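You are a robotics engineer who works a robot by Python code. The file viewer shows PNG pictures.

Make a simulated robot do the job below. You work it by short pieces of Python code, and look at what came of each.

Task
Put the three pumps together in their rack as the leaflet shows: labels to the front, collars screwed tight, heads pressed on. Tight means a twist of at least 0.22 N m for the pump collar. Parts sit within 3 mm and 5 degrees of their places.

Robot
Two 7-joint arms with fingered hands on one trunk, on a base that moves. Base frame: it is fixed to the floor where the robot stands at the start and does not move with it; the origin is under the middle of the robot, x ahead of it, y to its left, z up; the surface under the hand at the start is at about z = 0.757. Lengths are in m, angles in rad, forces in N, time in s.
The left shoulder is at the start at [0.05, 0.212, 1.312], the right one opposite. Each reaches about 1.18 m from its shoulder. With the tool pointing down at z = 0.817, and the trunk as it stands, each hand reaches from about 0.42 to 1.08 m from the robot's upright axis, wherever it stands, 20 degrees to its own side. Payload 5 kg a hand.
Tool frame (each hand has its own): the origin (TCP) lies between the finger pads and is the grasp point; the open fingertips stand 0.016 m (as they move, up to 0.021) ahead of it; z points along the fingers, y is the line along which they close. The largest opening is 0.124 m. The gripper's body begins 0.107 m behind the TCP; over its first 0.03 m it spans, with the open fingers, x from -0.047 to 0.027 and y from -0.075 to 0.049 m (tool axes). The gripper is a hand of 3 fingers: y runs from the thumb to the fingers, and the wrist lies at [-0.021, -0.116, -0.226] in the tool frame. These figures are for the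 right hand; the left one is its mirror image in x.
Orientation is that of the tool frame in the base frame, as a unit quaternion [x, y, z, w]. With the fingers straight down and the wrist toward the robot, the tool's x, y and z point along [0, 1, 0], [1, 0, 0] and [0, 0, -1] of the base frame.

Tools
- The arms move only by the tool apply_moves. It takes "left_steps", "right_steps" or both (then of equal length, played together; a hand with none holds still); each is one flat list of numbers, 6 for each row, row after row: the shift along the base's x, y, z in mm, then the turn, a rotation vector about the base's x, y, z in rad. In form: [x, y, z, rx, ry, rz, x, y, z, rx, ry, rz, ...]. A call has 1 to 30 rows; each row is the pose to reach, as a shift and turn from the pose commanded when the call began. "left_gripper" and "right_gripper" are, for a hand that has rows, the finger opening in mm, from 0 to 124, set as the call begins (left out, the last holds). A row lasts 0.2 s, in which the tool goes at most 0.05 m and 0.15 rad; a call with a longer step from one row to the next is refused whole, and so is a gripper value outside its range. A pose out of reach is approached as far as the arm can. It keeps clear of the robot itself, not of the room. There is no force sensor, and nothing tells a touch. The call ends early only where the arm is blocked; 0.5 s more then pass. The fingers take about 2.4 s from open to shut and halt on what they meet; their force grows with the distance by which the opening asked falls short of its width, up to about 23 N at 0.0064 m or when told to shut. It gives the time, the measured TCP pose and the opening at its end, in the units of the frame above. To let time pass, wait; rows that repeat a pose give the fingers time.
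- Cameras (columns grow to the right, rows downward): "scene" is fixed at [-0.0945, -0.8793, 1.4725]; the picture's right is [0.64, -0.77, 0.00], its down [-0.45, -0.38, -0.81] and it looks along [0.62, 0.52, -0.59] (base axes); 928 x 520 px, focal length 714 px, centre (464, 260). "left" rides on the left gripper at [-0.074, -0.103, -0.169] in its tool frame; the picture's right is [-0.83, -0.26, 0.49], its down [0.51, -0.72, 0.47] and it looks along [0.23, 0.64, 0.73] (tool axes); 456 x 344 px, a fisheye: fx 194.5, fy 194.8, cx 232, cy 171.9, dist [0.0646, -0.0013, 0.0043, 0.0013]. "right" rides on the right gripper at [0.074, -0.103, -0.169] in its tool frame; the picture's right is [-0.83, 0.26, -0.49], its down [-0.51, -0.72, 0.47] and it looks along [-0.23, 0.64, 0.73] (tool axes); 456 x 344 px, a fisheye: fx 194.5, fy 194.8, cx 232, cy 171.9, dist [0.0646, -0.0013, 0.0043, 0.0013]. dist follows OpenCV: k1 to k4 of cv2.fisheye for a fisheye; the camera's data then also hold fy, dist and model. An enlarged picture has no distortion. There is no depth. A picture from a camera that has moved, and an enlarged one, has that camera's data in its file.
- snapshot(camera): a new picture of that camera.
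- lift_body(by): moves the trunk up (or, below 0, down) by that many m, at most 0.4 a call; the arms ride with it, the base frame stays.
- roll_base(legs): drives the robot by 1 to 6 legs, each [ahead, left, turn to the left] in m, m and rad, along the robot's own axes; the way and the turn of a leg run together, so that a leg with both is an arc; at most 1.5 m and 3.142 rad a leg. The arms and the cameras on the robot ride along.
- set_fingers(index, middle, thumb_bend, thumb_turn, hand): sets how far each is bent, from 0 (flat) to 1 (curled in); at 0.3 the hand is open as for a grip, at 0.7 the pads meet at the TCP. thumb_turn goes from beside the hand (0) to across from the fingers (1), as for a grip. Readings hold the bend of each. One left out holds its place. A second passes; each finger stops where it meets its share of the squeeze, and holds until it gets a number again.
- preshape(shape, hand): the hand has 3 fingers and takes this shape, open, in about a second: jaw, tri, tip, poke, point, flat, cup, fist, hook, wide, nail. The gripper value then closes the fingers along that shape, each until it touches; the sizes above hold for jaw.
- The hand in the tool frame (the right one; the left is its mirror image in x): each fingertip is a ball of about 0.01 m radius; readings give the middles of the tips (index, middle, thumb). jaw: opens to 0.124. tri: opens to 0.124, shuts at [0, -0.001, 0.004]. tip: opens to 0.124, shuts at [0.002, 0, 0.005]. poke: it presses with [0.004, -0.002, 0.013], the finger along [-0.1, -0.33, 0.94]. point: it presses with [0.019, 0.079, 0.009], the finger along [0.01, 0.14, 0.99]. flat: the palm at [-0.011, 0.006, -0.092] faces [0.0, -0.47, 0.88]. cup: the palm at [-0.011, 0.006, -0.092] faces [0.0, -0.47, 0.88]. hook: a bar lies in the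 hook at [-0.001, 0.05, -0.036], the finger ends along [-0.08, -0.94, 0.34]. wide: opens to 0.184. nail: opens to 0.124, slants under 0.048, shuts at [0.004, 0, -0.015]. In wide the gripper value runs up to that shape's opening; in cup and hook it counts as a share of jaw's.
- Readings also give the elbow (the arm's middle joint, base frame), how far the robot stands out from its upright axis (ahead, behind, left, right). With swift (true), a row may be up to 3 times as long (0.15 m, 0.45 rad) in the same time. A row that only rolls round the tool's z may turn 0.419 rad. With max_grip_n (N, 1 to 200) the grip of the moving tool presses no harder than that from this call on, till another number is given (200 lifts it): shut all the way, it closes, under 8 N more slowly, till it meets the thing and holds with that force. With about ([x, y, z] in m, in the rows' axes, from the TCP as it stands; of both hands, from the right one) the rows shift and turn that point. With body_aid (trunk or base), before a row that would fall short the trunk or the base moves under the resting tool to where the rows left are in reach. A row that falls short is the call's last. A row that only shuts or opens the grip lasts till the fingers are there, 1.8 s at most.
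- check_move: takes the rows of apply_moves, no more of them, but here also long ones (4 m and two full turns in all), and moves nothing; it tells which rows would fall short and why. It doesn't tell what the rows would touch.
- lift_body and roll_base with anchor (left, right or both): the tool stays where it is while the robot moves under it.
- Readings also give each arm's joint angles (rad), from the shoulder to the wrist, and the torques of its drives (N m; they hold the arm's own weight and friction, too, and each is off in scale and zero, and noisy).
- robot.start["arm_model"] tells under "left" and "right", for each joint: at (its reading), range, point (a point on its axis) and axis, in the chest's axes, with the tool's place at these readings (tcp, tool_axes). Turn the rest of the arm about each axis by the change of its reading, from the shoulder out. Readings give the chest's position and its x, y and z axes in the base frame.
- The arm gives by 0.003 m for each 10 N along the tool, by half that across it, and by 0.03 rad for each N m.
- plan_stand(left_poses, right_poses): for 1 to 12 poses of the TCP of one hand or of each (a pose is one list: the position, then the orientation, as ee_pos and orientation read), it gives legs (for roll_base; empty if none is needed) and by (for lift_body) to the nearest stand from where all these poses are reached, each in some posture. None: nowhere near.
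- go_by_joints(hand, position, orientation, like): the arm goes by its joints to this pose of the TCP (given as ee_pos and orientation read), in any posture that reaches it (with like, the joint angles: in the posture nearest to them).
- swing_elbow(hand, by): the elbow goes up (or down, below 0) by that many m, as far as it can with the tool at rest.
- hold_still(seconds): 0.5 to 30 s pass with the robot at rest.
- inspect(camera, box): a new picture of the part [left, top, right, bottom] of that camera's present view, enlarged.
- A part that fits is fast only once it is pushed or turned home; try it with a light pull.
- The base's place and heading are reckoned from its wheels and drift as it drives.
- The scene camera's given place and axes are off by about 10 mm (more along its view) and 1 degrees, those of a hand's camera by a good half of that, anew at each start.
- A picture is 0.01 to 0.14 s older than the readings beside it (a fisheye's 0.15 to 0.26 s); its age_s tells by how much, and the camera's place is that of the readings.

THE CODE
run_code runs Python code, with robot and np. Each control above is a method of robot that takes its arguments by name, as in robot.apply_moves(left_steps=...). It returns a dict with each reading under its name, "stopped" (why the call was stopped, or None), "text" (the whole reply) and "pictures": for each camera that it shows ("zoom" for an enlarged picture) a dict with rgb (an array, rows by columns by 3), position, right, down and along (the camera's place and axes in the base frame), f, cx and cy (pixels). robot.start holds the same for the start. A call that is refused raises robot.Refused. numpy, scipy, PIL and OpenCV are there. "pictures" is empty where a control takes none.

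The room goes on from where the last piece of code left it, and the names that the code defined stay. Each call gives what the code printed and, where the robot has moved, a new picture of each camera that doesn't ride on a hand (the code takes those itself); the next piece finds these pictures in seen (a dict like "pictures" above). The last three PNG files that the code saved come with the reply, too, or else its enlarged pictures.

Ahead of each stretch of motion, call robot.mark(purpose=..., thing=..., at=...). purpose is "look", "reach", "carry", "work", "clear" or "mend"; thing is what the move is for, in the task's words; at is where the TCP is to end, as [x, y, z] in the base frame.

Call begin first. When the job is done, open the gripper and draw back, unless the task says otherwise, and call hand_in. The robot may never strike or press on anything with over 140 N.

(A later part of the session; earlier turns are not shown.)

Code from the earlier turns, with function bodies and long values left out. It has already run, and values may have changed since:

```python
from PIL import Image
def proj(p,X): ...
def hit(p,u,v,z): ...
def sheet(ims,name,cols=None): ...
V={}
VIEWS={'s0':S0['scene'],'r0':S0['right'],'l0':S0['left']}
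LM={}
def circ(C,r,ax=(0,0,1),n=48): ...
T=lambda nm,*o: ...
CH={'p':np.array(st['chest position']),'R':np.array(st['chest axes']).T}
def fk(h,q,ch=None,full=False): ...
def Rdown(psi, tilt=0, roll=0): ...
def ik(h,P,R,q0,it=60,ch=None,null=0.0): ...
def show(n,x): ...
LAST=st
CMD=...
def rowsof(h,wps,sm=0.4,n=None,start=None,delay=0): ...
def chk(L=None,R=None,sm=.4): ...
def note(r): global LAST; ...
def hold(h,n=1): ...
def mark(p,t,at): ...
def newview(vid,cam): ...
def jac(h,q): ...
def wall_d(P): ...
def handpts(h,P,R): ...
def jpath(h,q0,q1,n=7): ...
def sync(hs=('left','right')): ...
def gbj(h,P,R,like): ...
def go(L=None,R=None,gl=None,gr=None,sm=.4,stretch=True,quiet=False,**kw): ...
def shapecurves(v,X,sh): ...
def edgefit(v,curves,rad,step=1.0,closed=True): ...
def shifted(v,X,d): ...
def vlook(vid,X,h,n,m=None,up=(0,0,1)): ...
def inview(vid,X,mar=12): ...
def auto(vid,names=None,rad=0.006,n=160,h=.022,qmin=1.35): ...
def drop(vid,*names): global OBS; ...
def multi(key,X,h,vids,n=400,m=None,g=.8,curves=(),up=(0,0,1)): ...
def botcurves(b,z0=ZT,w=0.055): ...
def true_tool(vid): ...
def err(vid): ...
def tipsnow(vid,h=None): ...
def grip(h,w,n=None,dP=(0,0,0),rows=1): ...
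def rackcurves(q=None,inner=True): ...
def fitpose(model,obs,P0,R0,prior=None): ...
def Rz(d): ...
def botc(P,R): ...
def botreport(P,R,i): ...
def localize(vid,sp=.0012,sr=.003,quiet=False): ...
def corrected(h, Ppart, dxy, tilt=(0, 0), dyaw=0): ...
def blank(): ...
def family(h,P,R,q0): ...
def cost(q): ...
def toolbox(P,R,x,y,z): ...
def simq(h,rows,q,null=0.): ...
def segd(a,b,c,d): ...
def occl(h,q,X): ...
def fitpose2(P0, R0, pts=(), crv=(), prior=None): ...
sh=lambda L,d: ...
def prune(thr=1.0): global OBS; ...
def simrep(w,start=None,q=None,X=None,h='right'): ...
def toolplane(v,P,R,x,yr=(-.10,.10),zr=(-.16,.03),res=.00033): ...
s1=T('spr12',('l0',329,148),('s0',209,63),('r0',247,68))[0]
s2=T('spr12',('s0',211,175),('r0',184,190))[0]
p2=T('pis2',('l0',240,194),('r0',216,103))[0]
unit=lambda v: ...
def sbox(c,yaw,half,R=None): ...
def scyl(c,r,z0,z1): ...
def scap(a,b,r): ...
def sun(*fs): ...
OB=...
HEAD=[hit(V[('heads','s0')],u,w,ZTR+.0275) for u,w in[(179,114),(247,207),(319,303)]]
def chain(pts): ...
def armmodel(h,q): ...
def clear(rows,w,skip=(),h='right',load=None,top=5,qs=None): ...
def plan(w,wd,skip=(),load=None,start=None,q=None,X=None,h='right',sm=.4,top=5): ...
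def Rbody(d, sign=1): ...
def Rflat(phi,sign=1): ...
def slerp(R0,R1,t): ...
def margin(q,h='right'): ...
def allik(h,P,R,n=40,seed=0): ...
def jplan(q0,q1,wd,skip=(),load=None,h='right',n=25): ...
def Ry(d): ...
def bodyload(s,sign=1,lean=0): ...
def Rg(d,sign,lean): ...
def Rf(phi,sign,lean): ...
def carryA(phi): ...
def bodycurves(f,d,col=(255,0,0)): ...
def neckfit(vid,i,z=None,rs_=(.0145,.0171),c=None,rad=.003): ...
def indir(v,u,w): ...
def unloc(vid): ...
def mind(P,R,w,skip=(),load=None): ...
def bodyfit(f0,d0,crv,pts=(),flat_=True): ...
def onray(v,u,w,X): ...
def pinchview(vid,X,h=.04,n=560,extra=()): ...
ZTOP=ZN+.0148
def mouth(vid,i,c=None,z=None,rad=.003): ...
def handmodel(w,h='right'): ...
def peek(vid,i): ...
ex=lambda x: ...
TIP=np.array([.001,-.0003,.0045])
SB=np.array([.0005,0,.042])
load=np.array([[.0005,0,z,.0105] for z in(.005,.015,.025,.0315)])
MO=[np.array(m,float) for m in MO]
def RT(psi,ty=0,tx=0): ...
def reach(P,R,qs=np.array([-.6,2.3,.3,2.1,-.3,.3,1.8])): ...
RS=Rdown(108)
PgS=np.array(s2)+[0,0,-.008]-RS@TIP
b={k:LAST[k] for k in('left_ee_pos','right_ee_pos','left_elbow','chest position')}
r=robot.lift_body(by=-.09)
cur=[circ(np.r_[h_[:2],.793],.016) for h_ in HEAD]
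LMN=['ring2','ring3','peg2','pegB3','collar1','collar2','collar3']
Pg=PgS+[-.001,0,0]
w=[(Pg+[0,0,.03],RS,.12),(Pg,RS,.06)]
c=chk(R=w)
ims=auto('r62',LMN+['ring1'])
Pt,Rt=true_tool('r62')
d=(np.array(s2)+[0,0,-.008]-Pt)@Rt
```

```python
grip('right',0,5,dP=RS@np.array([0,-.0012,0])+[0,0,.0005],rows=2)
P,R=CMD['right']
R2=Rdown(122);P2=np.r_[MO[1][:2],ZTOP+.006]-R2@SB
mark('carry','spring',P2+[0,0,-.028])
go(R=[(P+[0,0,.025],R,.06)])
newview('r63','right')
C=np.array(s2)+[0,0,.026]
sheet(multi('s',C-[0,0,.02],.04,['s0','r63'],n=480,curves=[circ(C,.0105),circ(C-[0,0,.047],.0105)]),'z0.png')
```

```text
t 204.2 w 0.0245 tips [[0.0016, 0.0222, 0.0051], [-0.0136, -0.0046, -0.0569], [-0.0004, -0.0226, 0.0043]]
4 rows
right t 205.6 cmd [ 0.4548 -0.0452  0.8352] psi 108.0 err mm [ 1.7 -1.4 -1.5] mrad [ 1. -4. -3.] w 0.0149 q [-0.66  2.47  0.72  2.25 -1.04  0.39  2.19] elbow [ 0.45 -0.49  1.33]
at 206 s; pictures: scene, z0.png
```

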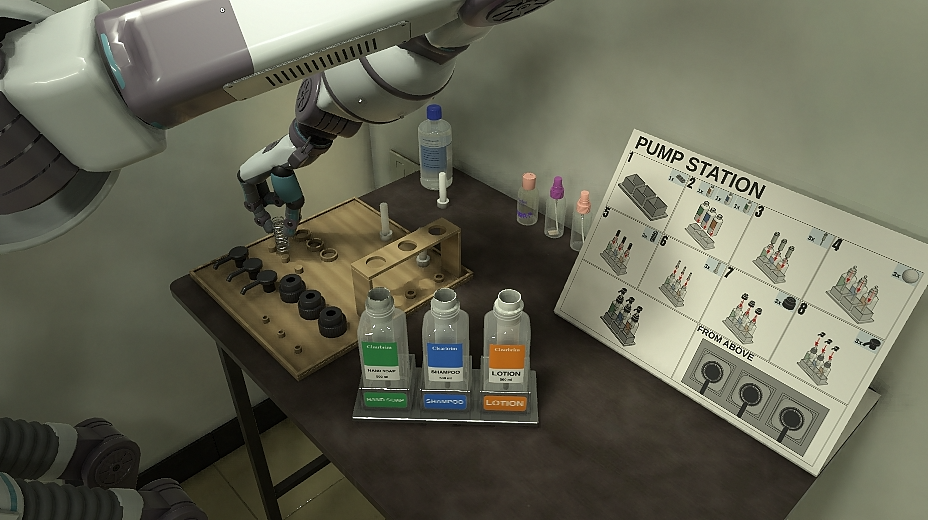

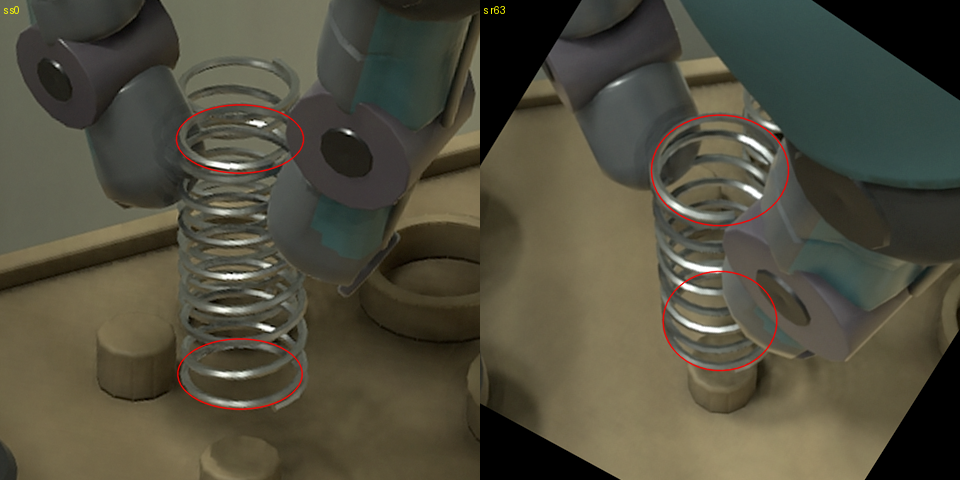

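```python
OB.pop('spr2',None)
P,R=CMD['right']
w=[(P+[0,-.012,.05],R),(np.r_[P2[:2]+[.045,.16],1.005],Rdown(117)),(P2+[0,0,.016],R2,.2),(P2,R2,.06)]
plan(w,.016,load=load,X=[np.r_[MO[1][:2],ZTOP]]);c=chk(R=w);assert 'every row' in c['text']
go(R=w)
newview('r64','right')
X=np.r_[MO[1][:2],ZTOP+.022]
sheet(multi('s',X,.04,['s0','r64'],n=700,curves=[circ(np.r_[MO[1][:2],ZTOP],.0138)]),'z0.png')
```

```text
15 rows; q [-0.16  1.4   0.78  2.11 -0.98  1.77  1.55] elbow [ 0.06 -0.69  1.15] margins [0.51 0.11 1.77 0.2  1.84 0.23 0.81] err 0.000 step 0.14 view -0.030
  clear: top1 5 (load r14), bottle1 20 (load r14), spr1 38 (load r0), tray 39 (load r0), head2 39 (load r0)
15 rows: every row is in reach
right fingertips at the last pose, as now bent (base frame): [[0.385, -0.443, 0.982], [0.409, -0.454, 1.054], [0.407, -0.473, 0.983]]
15 rows
right t 208.9 cmd [ 0.396  -0.4561  0.9875] psi 122.0 err mm [ 0.9 -1.2 -1.3] mrad [ 4.  1. -1.] w 0.0148 q [-0.26  1.42  0.85  2.1  -0.97  1.75  1.53] elbow [ 0.06 -0.69  1.16]
at 209 s; pictures: scene, z0.png
```

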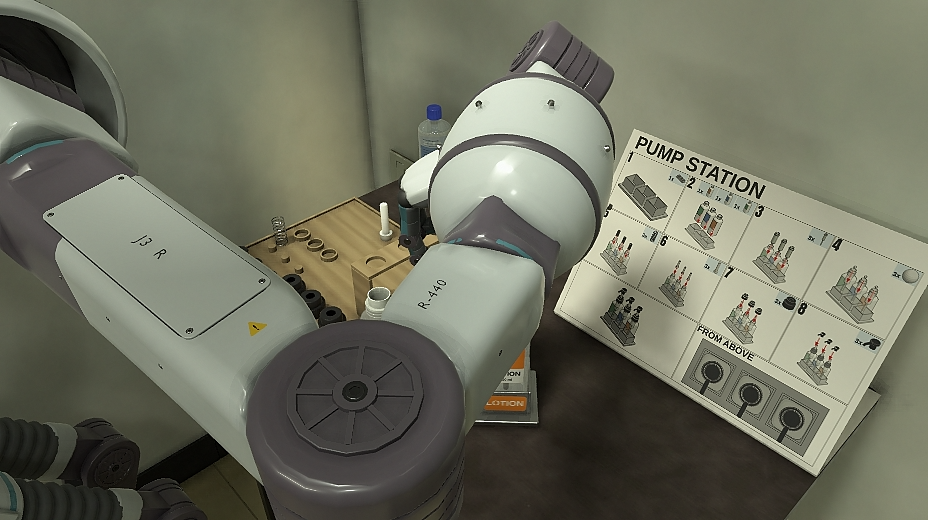

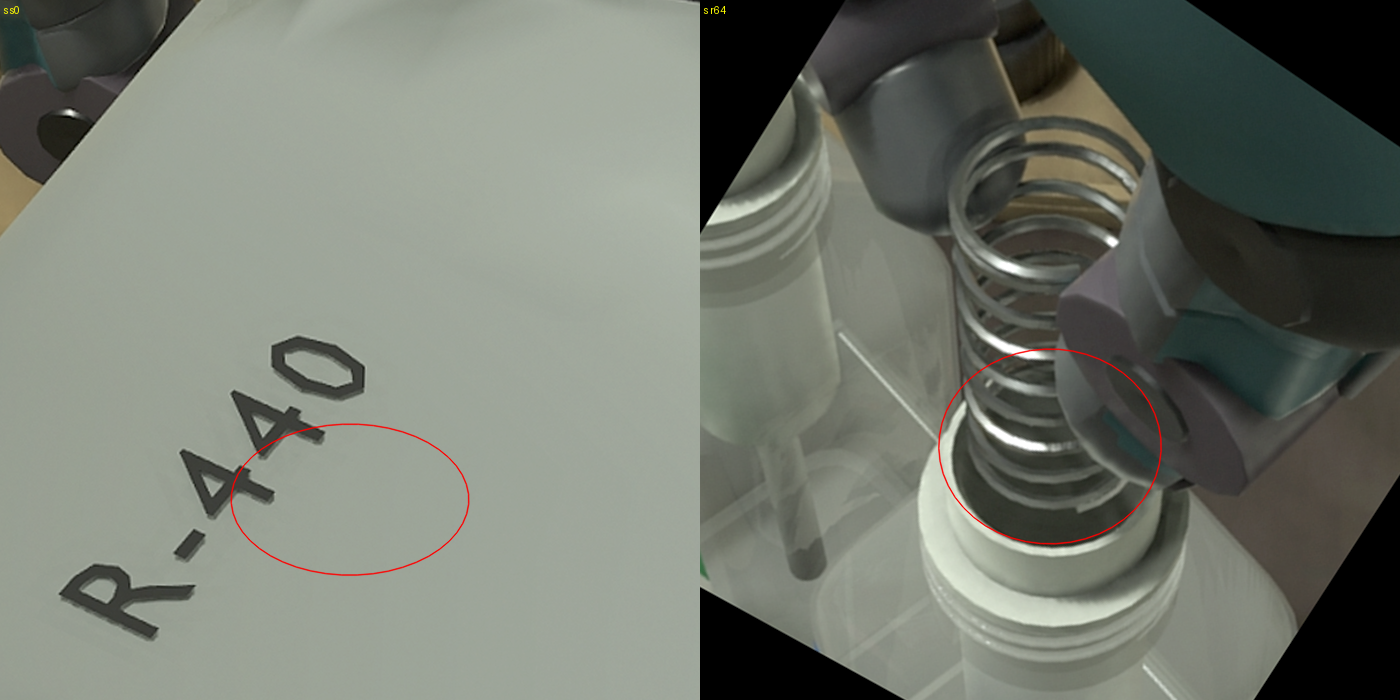

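```python
newview('l64','left')
X=np.r_[MO[1][:2],ZTOP+.01]
print(proj(VIEWS['l64'],X),inview('l64',X))
im=[Image.fromarray(VIEWS['l64']['rgb']).resize((684,516))]
if inview('l64',X): im+=multi('s',X,.06,['l64'],n=516)
sheet(im,'z0.png')
```

```text
[442.285   69.9484] False
at 209 s; pictures: z0.png
```

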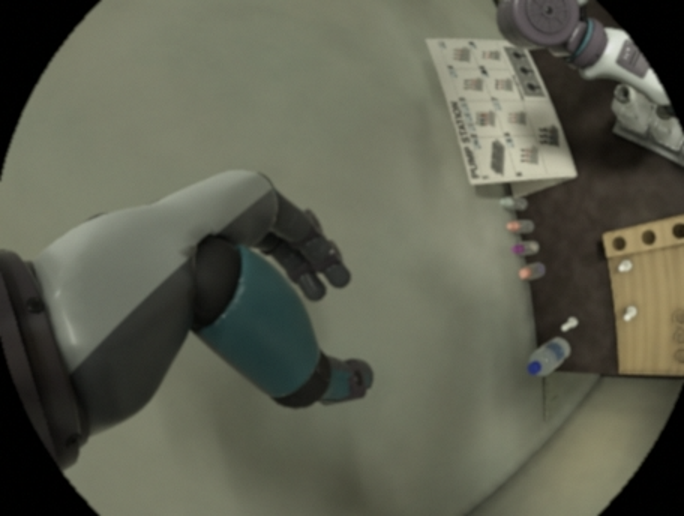

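```python
P,R=CMD['right'];qn=np.array(LAST['right_joint angles']);Xm=np.r_[MO[1][:2],ZTOP]
F=family('right',*fk('right',qn),qn)
for q in F[::4]:
    el=fk('right',q,full=True)[2][3];print(np.round(q,2),np.round(el,2),'%.3f %.3f'%(occl('right',q,Xm),occl('right',q,Xm+[0,0,.04])))
CHLOW=dict(p=CH['p'].copy(),R=CH['R'].copy());CHUP={'p':np.array([.03,-.0007,1.3208]),'R':np.array([[.9424,.0029,.3345],[-.0027,1,-.001],[-.3345,0,.9424]])}
blank()
```

```text
[-1.14  1.46  1.65  2.1  -0.92  1.65  1.46] [ 0.06 -0.69  1.21] -0.046 -0.040
[-0.91  1.46  1.44  2.1  -0.93  1.67  1.48] [ 0.06 -0.69  1.2 ] -0.046 -0.034
[-0.67  1.45  1.22  2.1  -0.95  1.7   1.49] [ 0.06 -0.69  1.19] -0.041 -0.031
[-0.44  1.44  1.01  2.1  -0.96  1.72  1.51] [ 0.06 -0.69  1.18] -0.035 -0.034
[-0.14  1.4   0.75  2.11 -0.98  1.78  1.55] [ 0.06 -0.69  1.15] -0.030 -0.038
[ 0.1   1.34  0.57  2.11 -1.01  1.85  1.6 ] [ 0.07 -0.68  1.12] -0.037 -0.040
[ 0.32  1.22  0.44  2.11 -1.06  1.97  1.67] [ 0.08 -0.67  1.06] -0.042 -0.036
at 209 s; pictures: z0.png
```

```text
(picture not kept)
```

```python
a=hit(V[('s','r58')],348.5,429.5,.9464)-hit(V[('s','r58')],352,459.5,.940)
for zb in(.9448,.9455,.9462):
    b=hit(V[('s','r64')],354.5,436.5,zb)-hit(V[('s','r64')],353.5,458.5,.940);print(zb,np.round(a*1000,1),np.round(b*1000,1))
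# trip simulation
Pin=P+[0,0,-.028];q=simq('right',[(Pin,R)],qn)[-1][0]
for psi in (100,108,115):
    RS=Rdown(psi);PgS=np.array(s1)+[0,0,-.008]-RS@TIP
    w=[(Pin+[0,0,.03],R,.15),(np.r_[P[:2]+[.05,.16],.99],Rdown(117)),(PgS+[0,-.01,.06],RS),(PgS+[0,0,.03],RS,.12),(PgS,RS,.06)]
    q1=plan(w,.038,skip=('spr1',),start=(Pin,R),q=q,X=[s1])
    CH.update(CHUP)
    q2,e,er=ik('right',PgS+[0,0,.09],RS,q1);print('   up',np.round(q2,2),e)
    R2=Rdown(125);P2=np.r_[MO[0][:2],ZTOP+.006]-R2@SB
    w=[(np.r_[P2[:2]+[.045,.14],1.005],Rdown(119)),(P2+[0,0,.016],R2,.2),(P2,R2,.06)]
    plan(w,.016,skip=('spr1',),load=load,start=(PgS+[0,0,.09],RS),q=q2,X=[np.r_[MO[0][:2],ZTOP]])
    CH.update(CHLOW)
blank()
```

```text
0.9448 [-0.4  0.7  6.4] [0.1 0.4 4.8]
0.9455 [-0.4  0.7  6.4] [0.1 0.  5.5]
0.9462 [-0.4  0.7  6.4] [ 0.1 -0.4  6.2]
19 rows; q [-0.78  2.55  0.81  2.17 -1.33  0.34  2.59] elbow [ 0.48 -0.46  1.3 ] margins [0.37 0.02 1.73 0.24 1.53 0.29 0.41] err 0.000 step 0.16 view 0.055
  clear: top1 13 (index r0), rim 24 (index r18), ring1 26 (thumb r18), bottle1 27 (index r0), top2 28 (thumb r0)
   up [-1.01  2.54  0.85  2.09 -1.24  0.38  2.47] 1.5093084531780352e-07
14 rows; q [-0.75  1.5   0.86  2.22 -1.08  1.45  1.46] elbow [ 0.05 -0.69  1.29] margins [0.14 0.05 1.67 0.23 1.63 0.55 0.57] err 0.000 step 0.12 view -0.040
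  clear: top0 5 (load r13), bottle0 20 (load r13), top1 51 (thumb r13), bottle1 59 (load r13), ring1 91 (load r0)
19 rows; q [-0.81  2.55  0.85  2.13 -1.13  0.43  2.29] elbow [ 0.48 -0.46  1.29] margins [0.34 0.02 1.71 0.25 1.73 0.29 0.71] err 0.000 step 0.13 view 0.056
  clear: top1 13 (index r0), rim 24 (index r18), ring1 25 (thumb r18), bottle1 27 (index r0), ring2 28 (thumb r18)
   up [-1.04  2.55  0.89  2.05 -1.08  0.47  2.21] 9.086075766073108e-08
14 rows; q [-0.7   1.5   0.81  2.22 -1.09  1.45  1.47] elbow [ 0.05 -0.69  1.29] margins [0.12 0.05 1.67 0.23 1.77 0.55 0.81] err 0.000 step 0.11 view -0.040
  clear: top0 5 (load r13), bottle0 20 (load r13), top1 51 (thumb r13), bottle1 59 (load r13), ring1 91 (load r0)
19 rows; q [-0.85  2.55  0.9   2.1  -1.05  0.53  2.12] elbow [ 0.48 -0.46  1.27] margins [0.3  0.02 1.66 0.26 1.81 0.29 0.88] err 0.000 step 0.12 view 0.057
  clear: top1 13 (index r0), ring1 24 (thumb r18), rim 24 (index r18), bottle1 27 (index r0), ring2 27 (thumb r18)
   up [-1.08  2.55  0.94  2.01 -1.02  0.58  2.06] 1.4814789374738479e-06
14 rows; q [-0.7   1.5   0.82  2.22 -1.09  1.45  1.47] elbow [ 0.05 -0.69  1.29] margins [0.08 0.04 1.63 0.23 1.78 0.55 0.95] err 0.000 step 0.11 view -0.040
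  clear: top0 5 (load r13), bottle0 20 (load r13), top1 51 (thumb r13), bottle1 59 (load r13), ring1 91 (load r0)
at 209 s; pictures: z0.png
```

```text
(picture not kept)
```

```python
P,R=CMD['right'];d=np.array([-.0002,-.0001,0])
go(R=[(P+d+[0,0,-.004],R,.03),(P+d+[0,0,-.0265],R,.04)])
newview('r65','right')
X=np.r_[MO[1][:2],ZTOP+.005]
sheet(multi('s',X,.035,['r65'],n=460),'z0.png')
```

```text
6 rows
right t 210.4 cmd [ 0.3958 -0.4562  0.961 ] psi 122.0 err mm [ 0.3 -0.3  0.7] mrad [ 1.  2. -1.] w 0.0148 q [-0.28  1.41  0.81  2.11 -1.01  1.72  1.5 ] elbow [ 0.06 -0.69  1.16]
at 210 s; pictures: scene, z0.png
```

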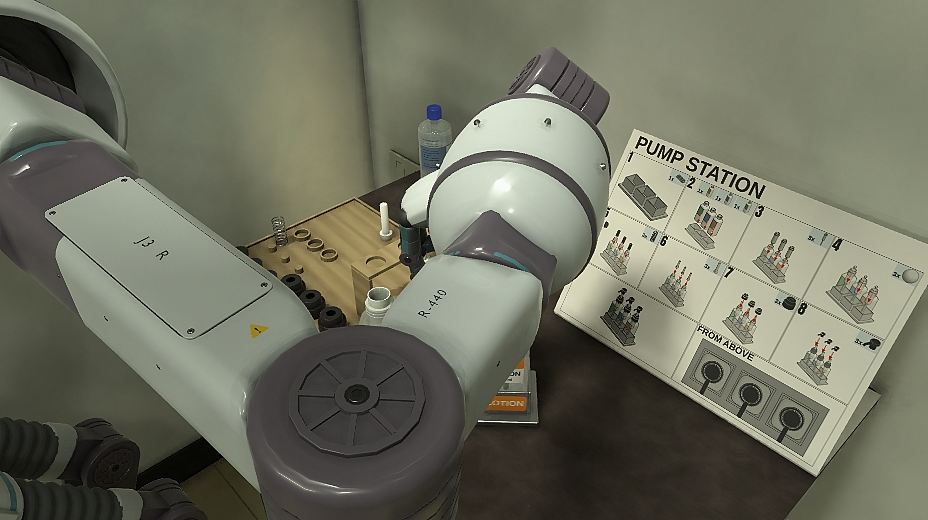

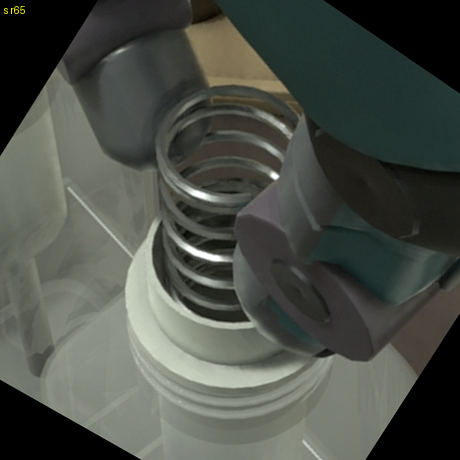

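```python
grip('right',38,5)
newview('r66','right')
sheet(multi('s',X,.035,['r66'],n=400),'z0.png')
P,R=CMD['right']
RS=Rdown(104);PgS=np.array(s1)+[0,0,-.008]-RS@TIP
w=[(P+[0,0,.03],R,.15),(np.r_[P[:2]+[.05,.16],.99],Rdown(117)),(PgS+[0,-.01,.06],RS),(PgS+[0,0,.03],RS,.12),(PgS,RS,.06)]
q1=plan(w,.038,skip=('spr1',),X=[s1]);c=chk(R=w)
# ways back that keep the elbow up
R2=Rdown(125);P2=np.r_[MO[0][:2],ZTOP+.006]-R2@SB
for up in(0,1):
  if up: CH.update(CHUP)
  q2,e,er=ik('right',PgS+[0,0,.09],RS,q1)
  for pm,xm,pe in((119,.39,125),(70,.39,125),(70,.45,90),(60,.4,70),(150,.39,150),(150,.45,170),(100,.5,100),(100,.3,100)):
    R2=Rdown(pe);P2=np.r_[MO[0][:2],ZTOP+.006]-R2@SB
    w2=[(np.r_[xm,-.25,1.005],Rdown(pm)),(P2+[0,0,.016],R2,.2),(P2,R2,.06)]
    rows=rowsof('right',w2,.4,start=(PgS+[0,0,.09],RS));o=simq('right',rows,q2);q=o[-1][0]
    print(up,pm,xm,pe,np.round(q,2),np.round(fk('right',q,full=True)[2][3],2),'err %.3f view %.3f'%(max(x[1] for x in o),occl('right',q,np.r_[MO[0][:2],ZTOP])))
  CH.update(CHLOW)
```

```text
t 212.3 w 0.0353 tips [[0.001, 0.0294, 0.006], [-0.0126, -0.0035, -0.0589], [0.0001, -0.0297, 0.004]]
19 rows; q [-0.8   2.55  0.83  2.15 -1.22  0.38  2.43] elbow [ 0.48 -0.46  1.29] margins [0.35 0.02 1.73 0.24 1.65 0.28 0.57] err 0.000 step 0.13 view 0.056
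  clear: top1 15 (index r0), rim 24 (index r18), ring1 26 (thumb r18), ring2 28 (thumb r18), bottle1 29 (index r0)
19 rows: every row is in reach
right fingertips at the last pose, as now bent (base frame): [[0.479, 0.03, 0.803], [0.5, 0.002, 0.867], [0.494, -0.027, 0.805]]
0 119 0.39 125 [-0.38  1.4   0.97  2.3  -0.96  1.68  1.63] [ 0.05 -0.69  1.16] err 0.000 view -0.019
0 70 0.39 125 [ 0.02  1.31  0.63  2.3  -0.99  1.79  1.7 ] [ 0.05 -0.68  1.11] err 0.015 view -0.027
0 70 0.45 90 [-0.04  1.08  0.84  2.37 -1.14  1.68  2.18] [-0.01 -0.65  1.03] err 0.000 view -0.059
0 60 0.4 70 [ 0.02  0.94  0.89  2.43 -1.28  1.68  2.48] [-0.03 -0.61  0.97] err 0.022 view -0.079
0 150 0.39 150 [-0.5   1.54  1.03  2.31 -0.95  1.79  1.31] [ 0.1  -0.69  1.2 ] err 0.000 view -0.043
0 150 0.45 170 [-0.55  1.63  1.05  2.34 -1.    1.88  1.07] [ 0.14 -0.69  1.22] err 0.000 view -0.037
0 100 0.5 100 [-0.35  1.24  1.01  2.34 -1.03  1.57  1.96] [-0.01 -0.67  1.11] err 0.000 view -0.058
0 100 0.3 100 [-0.3   1.23  0.97  2.34 -1.04  1.59  1.97] [-0.01 -0.67  1.11] err 0.033 view -0.057
1 119 0.39 125 [-0.72  1.5   0.83  2.22 -1.09  1.45  1.47] [ 0.05 -0.69  1.29] err 0.000 view -0.040
1 70 0.39 125 [ 0.43  1.71 -0.42  2.22 -0.99  1.29  1.37] [ 0.08 -0.69  1.37] err 0.000 view -0.014
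1 70 0.45 90 [-0.3   1.12  0.63  2.29 -1.3   1.48  2.01] [-0.04 -0.65  1.14] err 0.000 view -0.078
1 60 0.4 70 [-0.68  1.14  0.9   2.36 -1.35  1.17  2.25] [-0.09 -0.66  1.2 ] err 0.001 view -0.051
1 150 0.39 150 [-0.82  1.64  0.89  2.22 -1.1   1.58  1.18] [ 0.11 -0.69  1.32] err 0.000 view -0.030
1 150 0.45 170 [-0.86  1.73  0.92  2.25 -1.17  1.68  0.96] [ 0.15 -0.68  1.33] err 0.000 view 0.007
1 100 0.5 100 [-0.72  1.34  0.88  2.26 -1.15  1.31  1.79] [-0.01 -0.68  1.25] err 0.000 view -0.039
1 100 0.3 100 [-0.44  1.26  0.67  2.26 -1.2   1.42  1.84] [-0.02 -0.68  1.21] err 0.008 view -0.056
at 212 s; pictures: scene, z0.png
```

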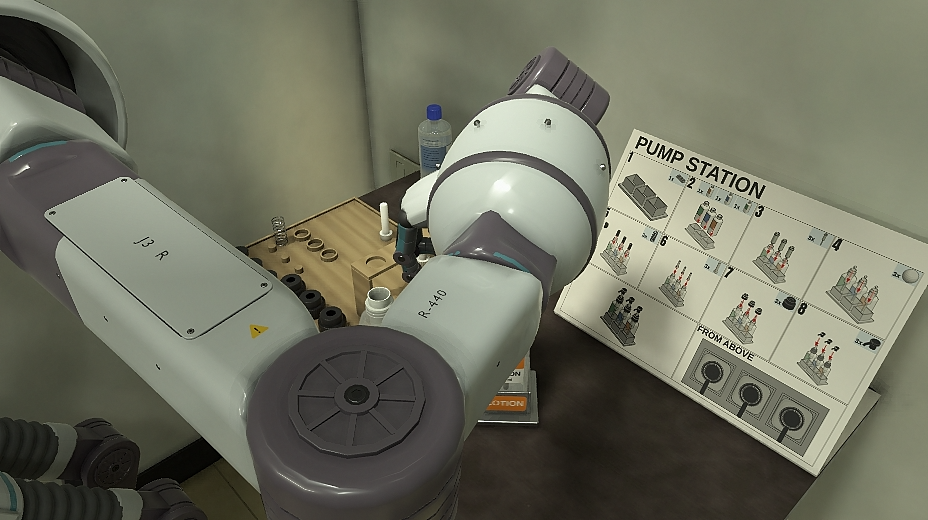

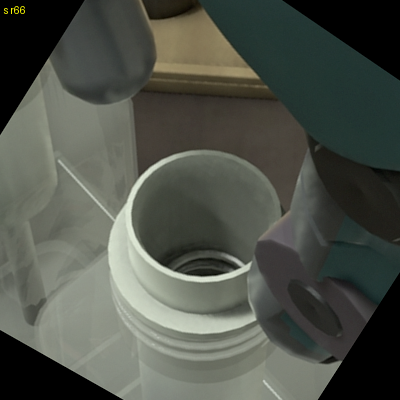

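```python
mark('reach','spring',PgS)
w[-1]=(PgS+[-.0007,-.0007,.0005],RS,.06)
go(R=w,gr=38)
newview('r67','right');ims=auto('r67',LMN+['ring1']);sheet(ims,'z1.png',8);localize('r67');err('r67')
Pt,Rt=true_tool('r67');d=(np.array(s1)+[0,0,-.008]-Pt)@Rt;print('spring in tool',np.round(d*1000,1))
sheet(pinchview('r67',np.array(s1)-[0,0,.012],.045,560,extra=[circ(s1,.0105)]),'z0.png')
```

```text
18 rows
right t 216.4 cmd [0.4855 0.0025 0.8098] psi 104.0 err mm [2.  0.5 1.1] mrad [-2.  2.  0.] w 0.0354 q [-0.83  2.52  0.87  2.15 -1.27  0.42  2.47] elbow [ 0.48 -0.47  1.28]
r67 VEX [-0.7 -1.1  0.5 -0.   0.3  2.2] {'ring2': 0.1, 'ring3': 0.2, 'peg2': 0.3, 'collar1': 0.2}
r67 camera says true-cmd mm [-0.1  0.7 -0.1] mrad [-2.  -0.7  0.7]
spring in tool [ 0.2 -0.5  4.9]
at 216 s; pictures: scene, z1.png, z0.png
```

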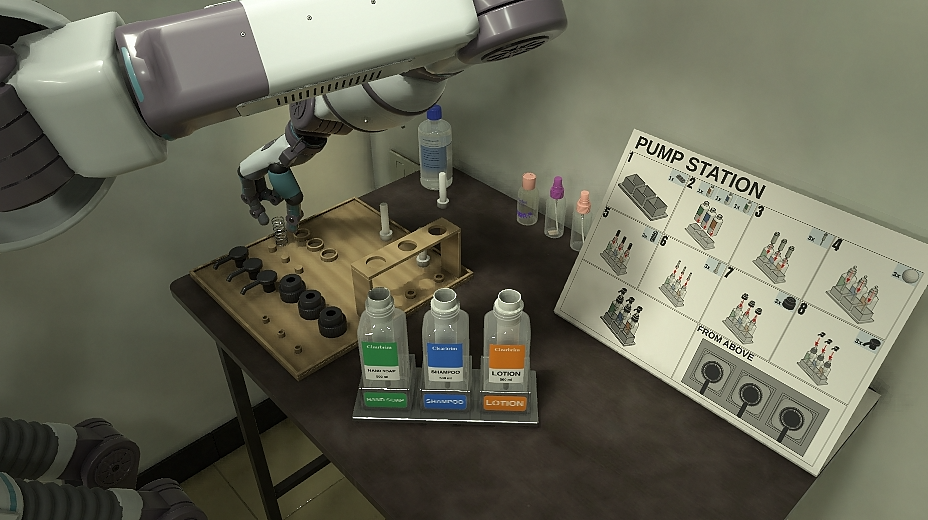

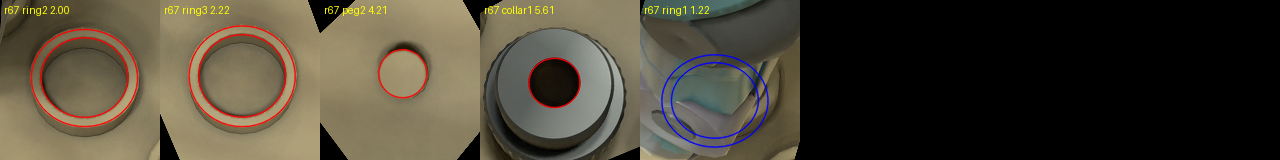

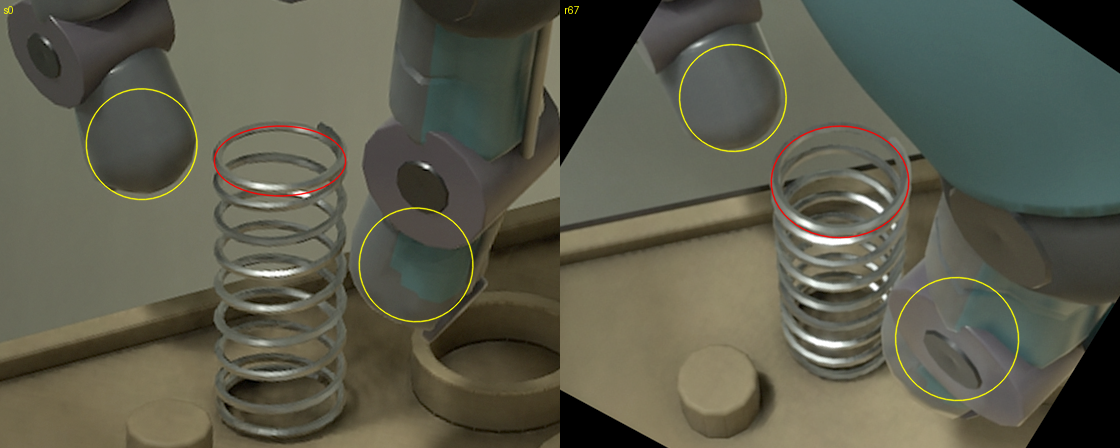

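```python
r=grip('right',0,5,rows=2);assert r['right_gripper_width']<.021
P,R=CMD['right']
R2=Rdown(125);P2=np.r_[MO[0][:2],ZTOP+.006]-R2@SB
mark('carry','spring',P2+[0,0,-.027])
go(R=[(P+[0,0,.025],R,.06)])
newview('r68','right');auto('r68',LMN);localize('r68');err('r68')
C=np.array(s1)+[0,0,.026]
sheet(multi('s',C-[0,0,.02],.04,['s0','r68'],n=700,curves=[circ(C,.0105),circ(C-[0,0,.047],.0105)]),'z0.png')
```

```text
t 218.1 w 0.0135 tips [[0.002, 0.0173, 0.0059], [-0.0121, -0.0041, -0.065], [-0.0004, -0.0196, 0.0034]]
4 rows
right t 219.4 cmd [0.4855 0.0025 0.8348] psi 104.0 err mm [0.6 0.1 0.8] mrad [-4. -0.  0.] w 0.0133 q [-0.78  2.5   0.89  2.17 -1.23  0.44  2.46] elbow [ 0.47 -0.48  1.3 ]
r68 VEX [ 1.  -1.1  0.2  0.2  2.1  0.7] {'ring2': 0.1, 'ring3': 0.2, 'peg2': 0.3, 'collar1': 0.1}
r68 camera says true-cmd mm [0.9 0.1 0.4] mrad [-3.5 -2.9 -0.6]
at 219 s; pictures: scene, z0.png
```

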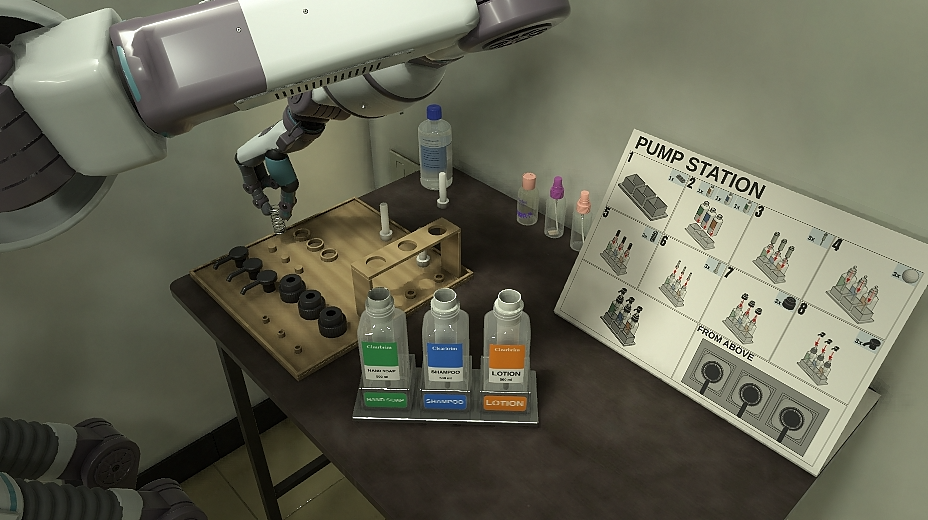

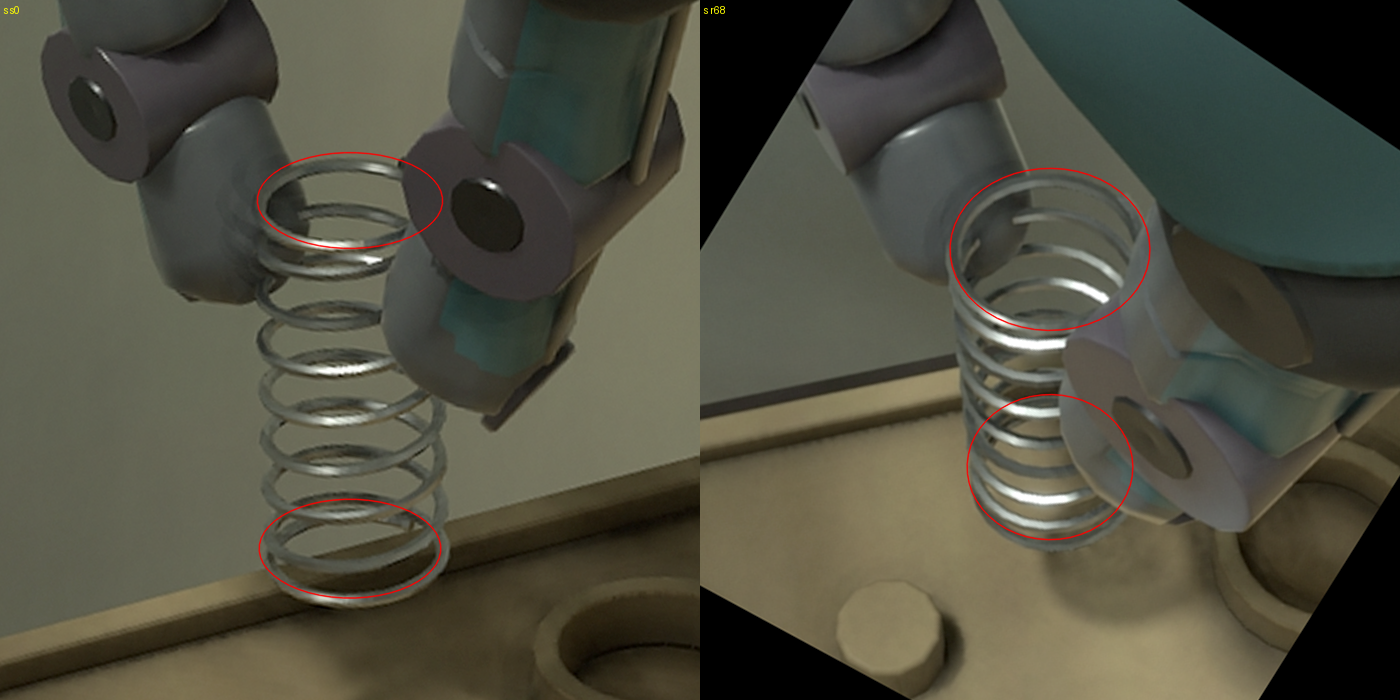

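```python
Bs=show('bottom',T('s',('s0',358,558),('r68',351,478)));Ts=show('top',T('s',('s0',349,204),('r68',347,253)))
Pt,Rt=true_tool('r68');SB3=(Bs-Pt)@Rt;ST3=(Ts-Pt)@Rt;print(SB3,ST3)
OB.pop('spr1',None)
MO[0][:2]=[.3469,-.3924]
P,R=CMD['right'];P2=np.r_[MO[0][:2],ZTOP+.006]-R2@SB3
w=[(P+[0,-.012,.05],R),(np.r_[P2[:2]+[.045,.14],1.005],Rdown(119)),(P2+[0,0,.016],R2,.2),(P2,R2,.06)]
plan(w,.016,load=load,X=[np.r_[MO[0][:2],ZTOP]]);c=chk(R=w);assert 'every row' in c['text']
go(R=w)
newview('r69','right')
X=np.r_[MO[0][:2],ZTOP+.022]
Pt,Rt=true_tool('r69')
sheet(multi('s',X,.04,['s0','r69'],n=700,curves=[circ(np.r_[MO[0][:2],ZTOP],.0138),(circ(Pt+Rt@SB3,.0105),(0,255,0))]),'z0.png')
```

```text
bottom [0.485  0.0008 0.7916] [0.2, 0.2]
top [0.4848 0.002  0.8388] [0.0, 0.0]
[ 0.0018 -0.0012  0.0436] [ 0.0017 -0.0002 -0.0035]
15 rows; q [-0.42  1.41  1.01  2.31 -0.95  1.67  1.63] elbow [ 0.05 -0.69  1.17] margins [0.38 0.07 1.54 0.14 1.65 0.33 0.55] err 0.000 step 0.13 view -0.017
  clear: top0 6 (load r14), bottle0 21 (load r14), ring1 36 (load r0), tray 38 (load r0), rim 42 (load r0)
15 rows: every row is in reach
right fingertips at the last pose, as now bent (base frame): [[0.337, -0.378, 0.983], [0.36, -0.387, 1.057], [0.36, -0.407, 0.985]]
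15 rows
right t 222.8 cmd [ 0.3477 -0.3903  0.9891] psi 125.0 err mm [-0.2  1.1 -0.6] mrad [4. 1. 3.] w 0.0132 q [-0.38  1.4   0.95  2.3  -0.96  1.68  1.62] elbow [ 0.05 -0.69  1.16]
at 223 s; pictures: scene, z0.png
```

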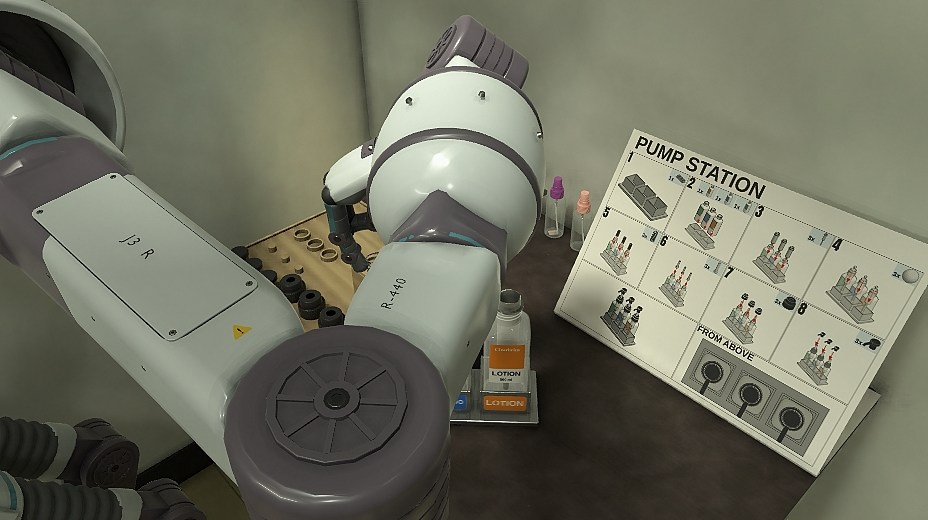

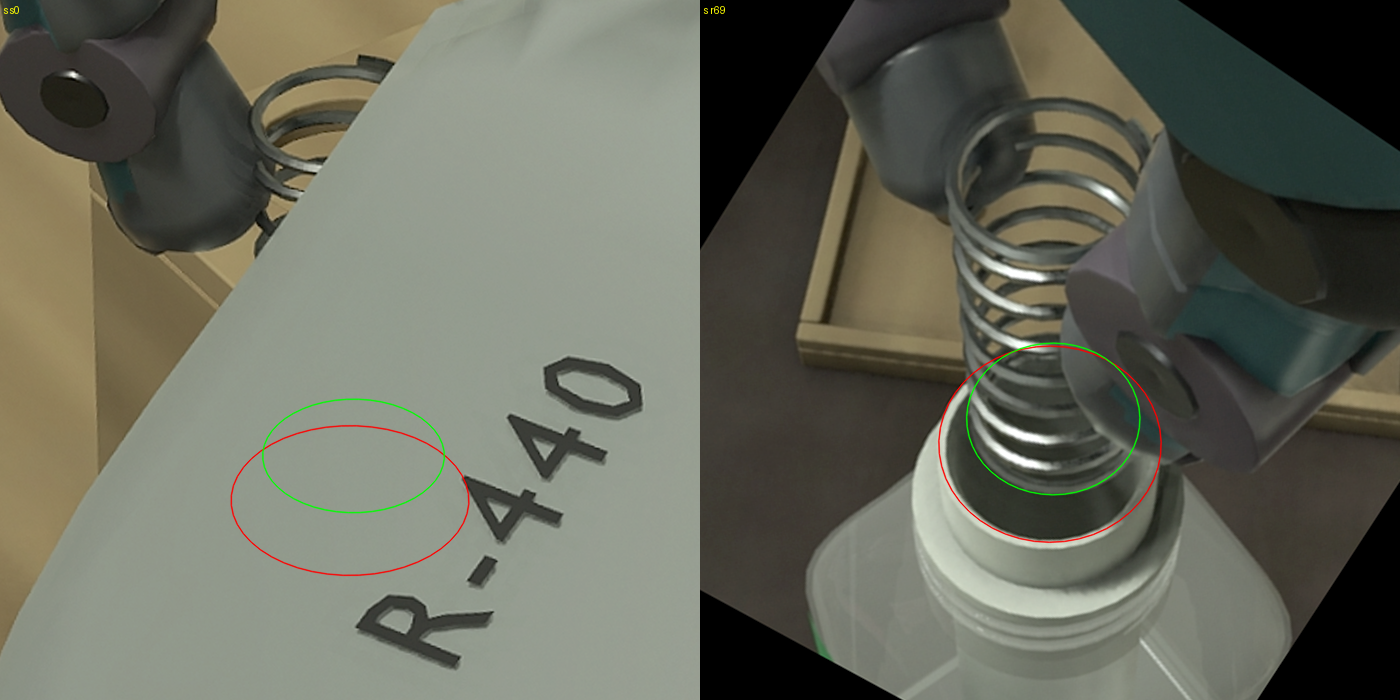

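```python
Bs=Pt+Rt@SB3;M=hit(V[('s','r69')],347.5,453.5,.9400);d=np.r_[(M-Bs)[:2],0];print(Bs,M,d)
assert np.linalg.norm(d)<.003
P,R=CMD['right']
go(R=[(P+d+[0,0,-.004],R,.03),(P+d+[0,0,-.0275],R,.04)])
newview('r70','right')
X=np.r_[MO[0][:2],ZTOP+.005]
sheet(multi('s',X,.035,['r70'],n=460),'z0.png')
```

```text
[ 0.3473 -0.3926  0.946 ] [ 0.3466 -0.3944  0.94  ] [-0.0007 -0.0018  0.    ]
6 rows
right t 224.3 cmd [ 0.347  -0.3922  0.9616] psi 125.0 err mm [ 1.2 -0.6 -1. ] mrad [1. 3. 3.] w 0.0132 q [-0.4   1.39  0.9   2.3  -1.01  1.64  1.59] elbow [ 0.04 -0.69  1.16]
at 224 s; pictures: scene, z0.png
```

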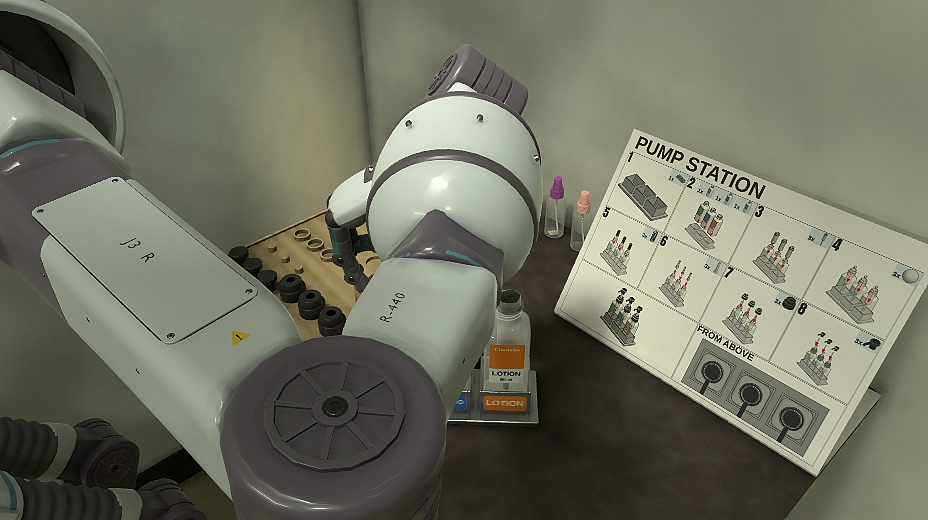

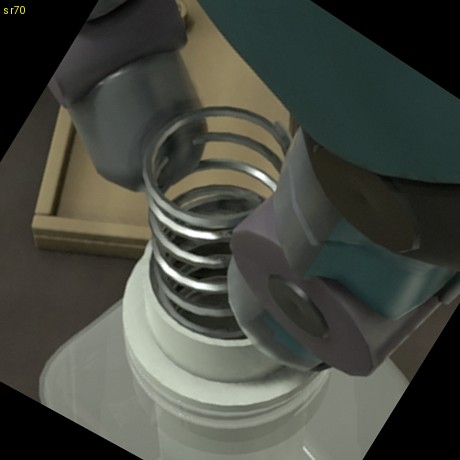

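```python
grip('right',36,5)
newview('r71','right')
ims=multi('s',X,.035,['r71'],n=500,curves=[circ(np.r_[MO[0][:2]+[0,-.0015],z],.0098) for z in(ZTOP-.02,ZTOP-.025,ZTOP-.03)]+[(circ(np.r_[MO[0][:2]+[0,-.0015],ZTOP],.0138),(0,255,0))])
sheet(ims+multi('s',X,.035,['r71'],n=500),'z0.png')
PIS={'pis1':np.array(LM['pis1']),'pis2':np.array(p2),'pis3':np.array(LM['pis3'])}
for nm,Xp in PIS.items():
    print(nm,Xp)
    for psi in range(-10,200,15):
        row=[]
        for ty in(0,-.2,.2):
            R=RT(psi,ty);P=Xp-[0,0,.008]-R@TIP;q,e,er,m=reach(P,R);d=mind(P,R,.03,skip=(nm,))
            row.append('%3.0f %4.0f %-6s'%(e*1000+er*300,1000*d[0],d[1]))
        print(psi,' | '.join(row))
```

```text
t 225.9 w 0.0362 tips [[0.0006, 0.0285, 0.0042], [-0.0132, -0.0061, -0.0561], [0.0001, -0.0291, 0.0039]]
pis1 [ 0.6109 -0.1316  0.8362]
-10   0   48 rim    |   0   48 rim    |   0   48 rim   
5   0   48 rim    |   0   48 rim    |   0   49 rim   
20   0   49 rim    |   0   48 rim    |   0   49 rim   
35   0   50 rim    |   0   49 rim    |   0   50 rim   
50   0   52 rim    |   0   51 rim    |   0   52 rim   
65   0   52 tray   |   0   52 tray   |   0   53 tray  
80   0   52 tray   |   0   52 tray   |   0   53 tray  
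95   0   52 tray   |   0   52 tray   |   0   53 tray  
110   0   52 tray   |   0   52 tray   |   0   52 rim   
125   0   51 rim    |   0   51 rim    |   0   50 rim   
140   0   50 rim    |   0   50 rim    |   0   49 rim   
155   0   49 rim    |   0   49 rim    |   0   49 rim   
170   0   49 rim    |   0   49 rim    |  19   49 rim   
185   0   49 rim    |   0   49 rim    |  38   49 rim   
pis2 [ 0.5951 -0.2336  0.8368]
-10   0    2 stand  |   0   11 stand  |   0   -7 stand 
5   0    5 stand  |   0   12 stand  |   0   -4 stand 
20   0   -2 stand  |   0    4 stand  |   0   -9 stand 
35   0   -9 stand  |   0   -4 stand  |   0  -13 stand 
50   0  -13 stand  |   0  -11 stand  |   0  -13 stand 
65   0  -13 stand  |   0  -13 stand  |   0  -13 stand 
80   0  -13 stand  |   0  -13 stand  |   0  -13 stand 
95   0  -13 stand  |   0  -13 stand  |   0  -14 stand 
110   0  -14 stand  |   0  -13 stand  |   0   -9 stand 
125   0   -6 stand  |   0  -11 stand  |   0   -1 stand 
140   0    3 stand  |   0   -3 stand  |   0    5 stand 
155   0   11 stand  |   0    5 stand  |   0   12 stand 
170   0   13 stand  |   0    5 stand  |   0   18 stand 
185   0    0 stand  |   0   -7 stand  |   0    7 stand 
pis3 [ 0.764  -0.1332  0.8289]
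-10   0   20 water  |   0    2 water  |   0   31 water 
5   0   10 water  |   0   -5 water  |   0   21 water 
20   0   -2 water  |   0  -11 water  |   0    7 water 
35   0  -12 water  |   0  -16 water  |   6   -6 water 
50   5  -13 water  |   0   -9 water  |   0  -13 water 
65   0   -3 water  |   0    2 water  |   0  -10 water 
80   0   -3 water  |   0    5 water  |   0  -15 wall  
95   0   -1 water  |   0   12 water  |   0  -44 wall  
110   0  -26 wall   |   0   15 wall   |  22  -66 wall  
125   6  -47 wall   |   0  -13 wall   |  55  -80 wall  
140  36  -62 wall   |   0  -37 wall   |  84  -86 wall  
155  63  -69 wall   |  21  -56 wall   | 107  -83 wall  
170  85  -69 wall   |  50  -67 wall   | 125  -70 wall  
185 103  -60 wall   |  75  -70 wall   | 136  -50 wall
at 226 s; pictures: scene, z0.png
```

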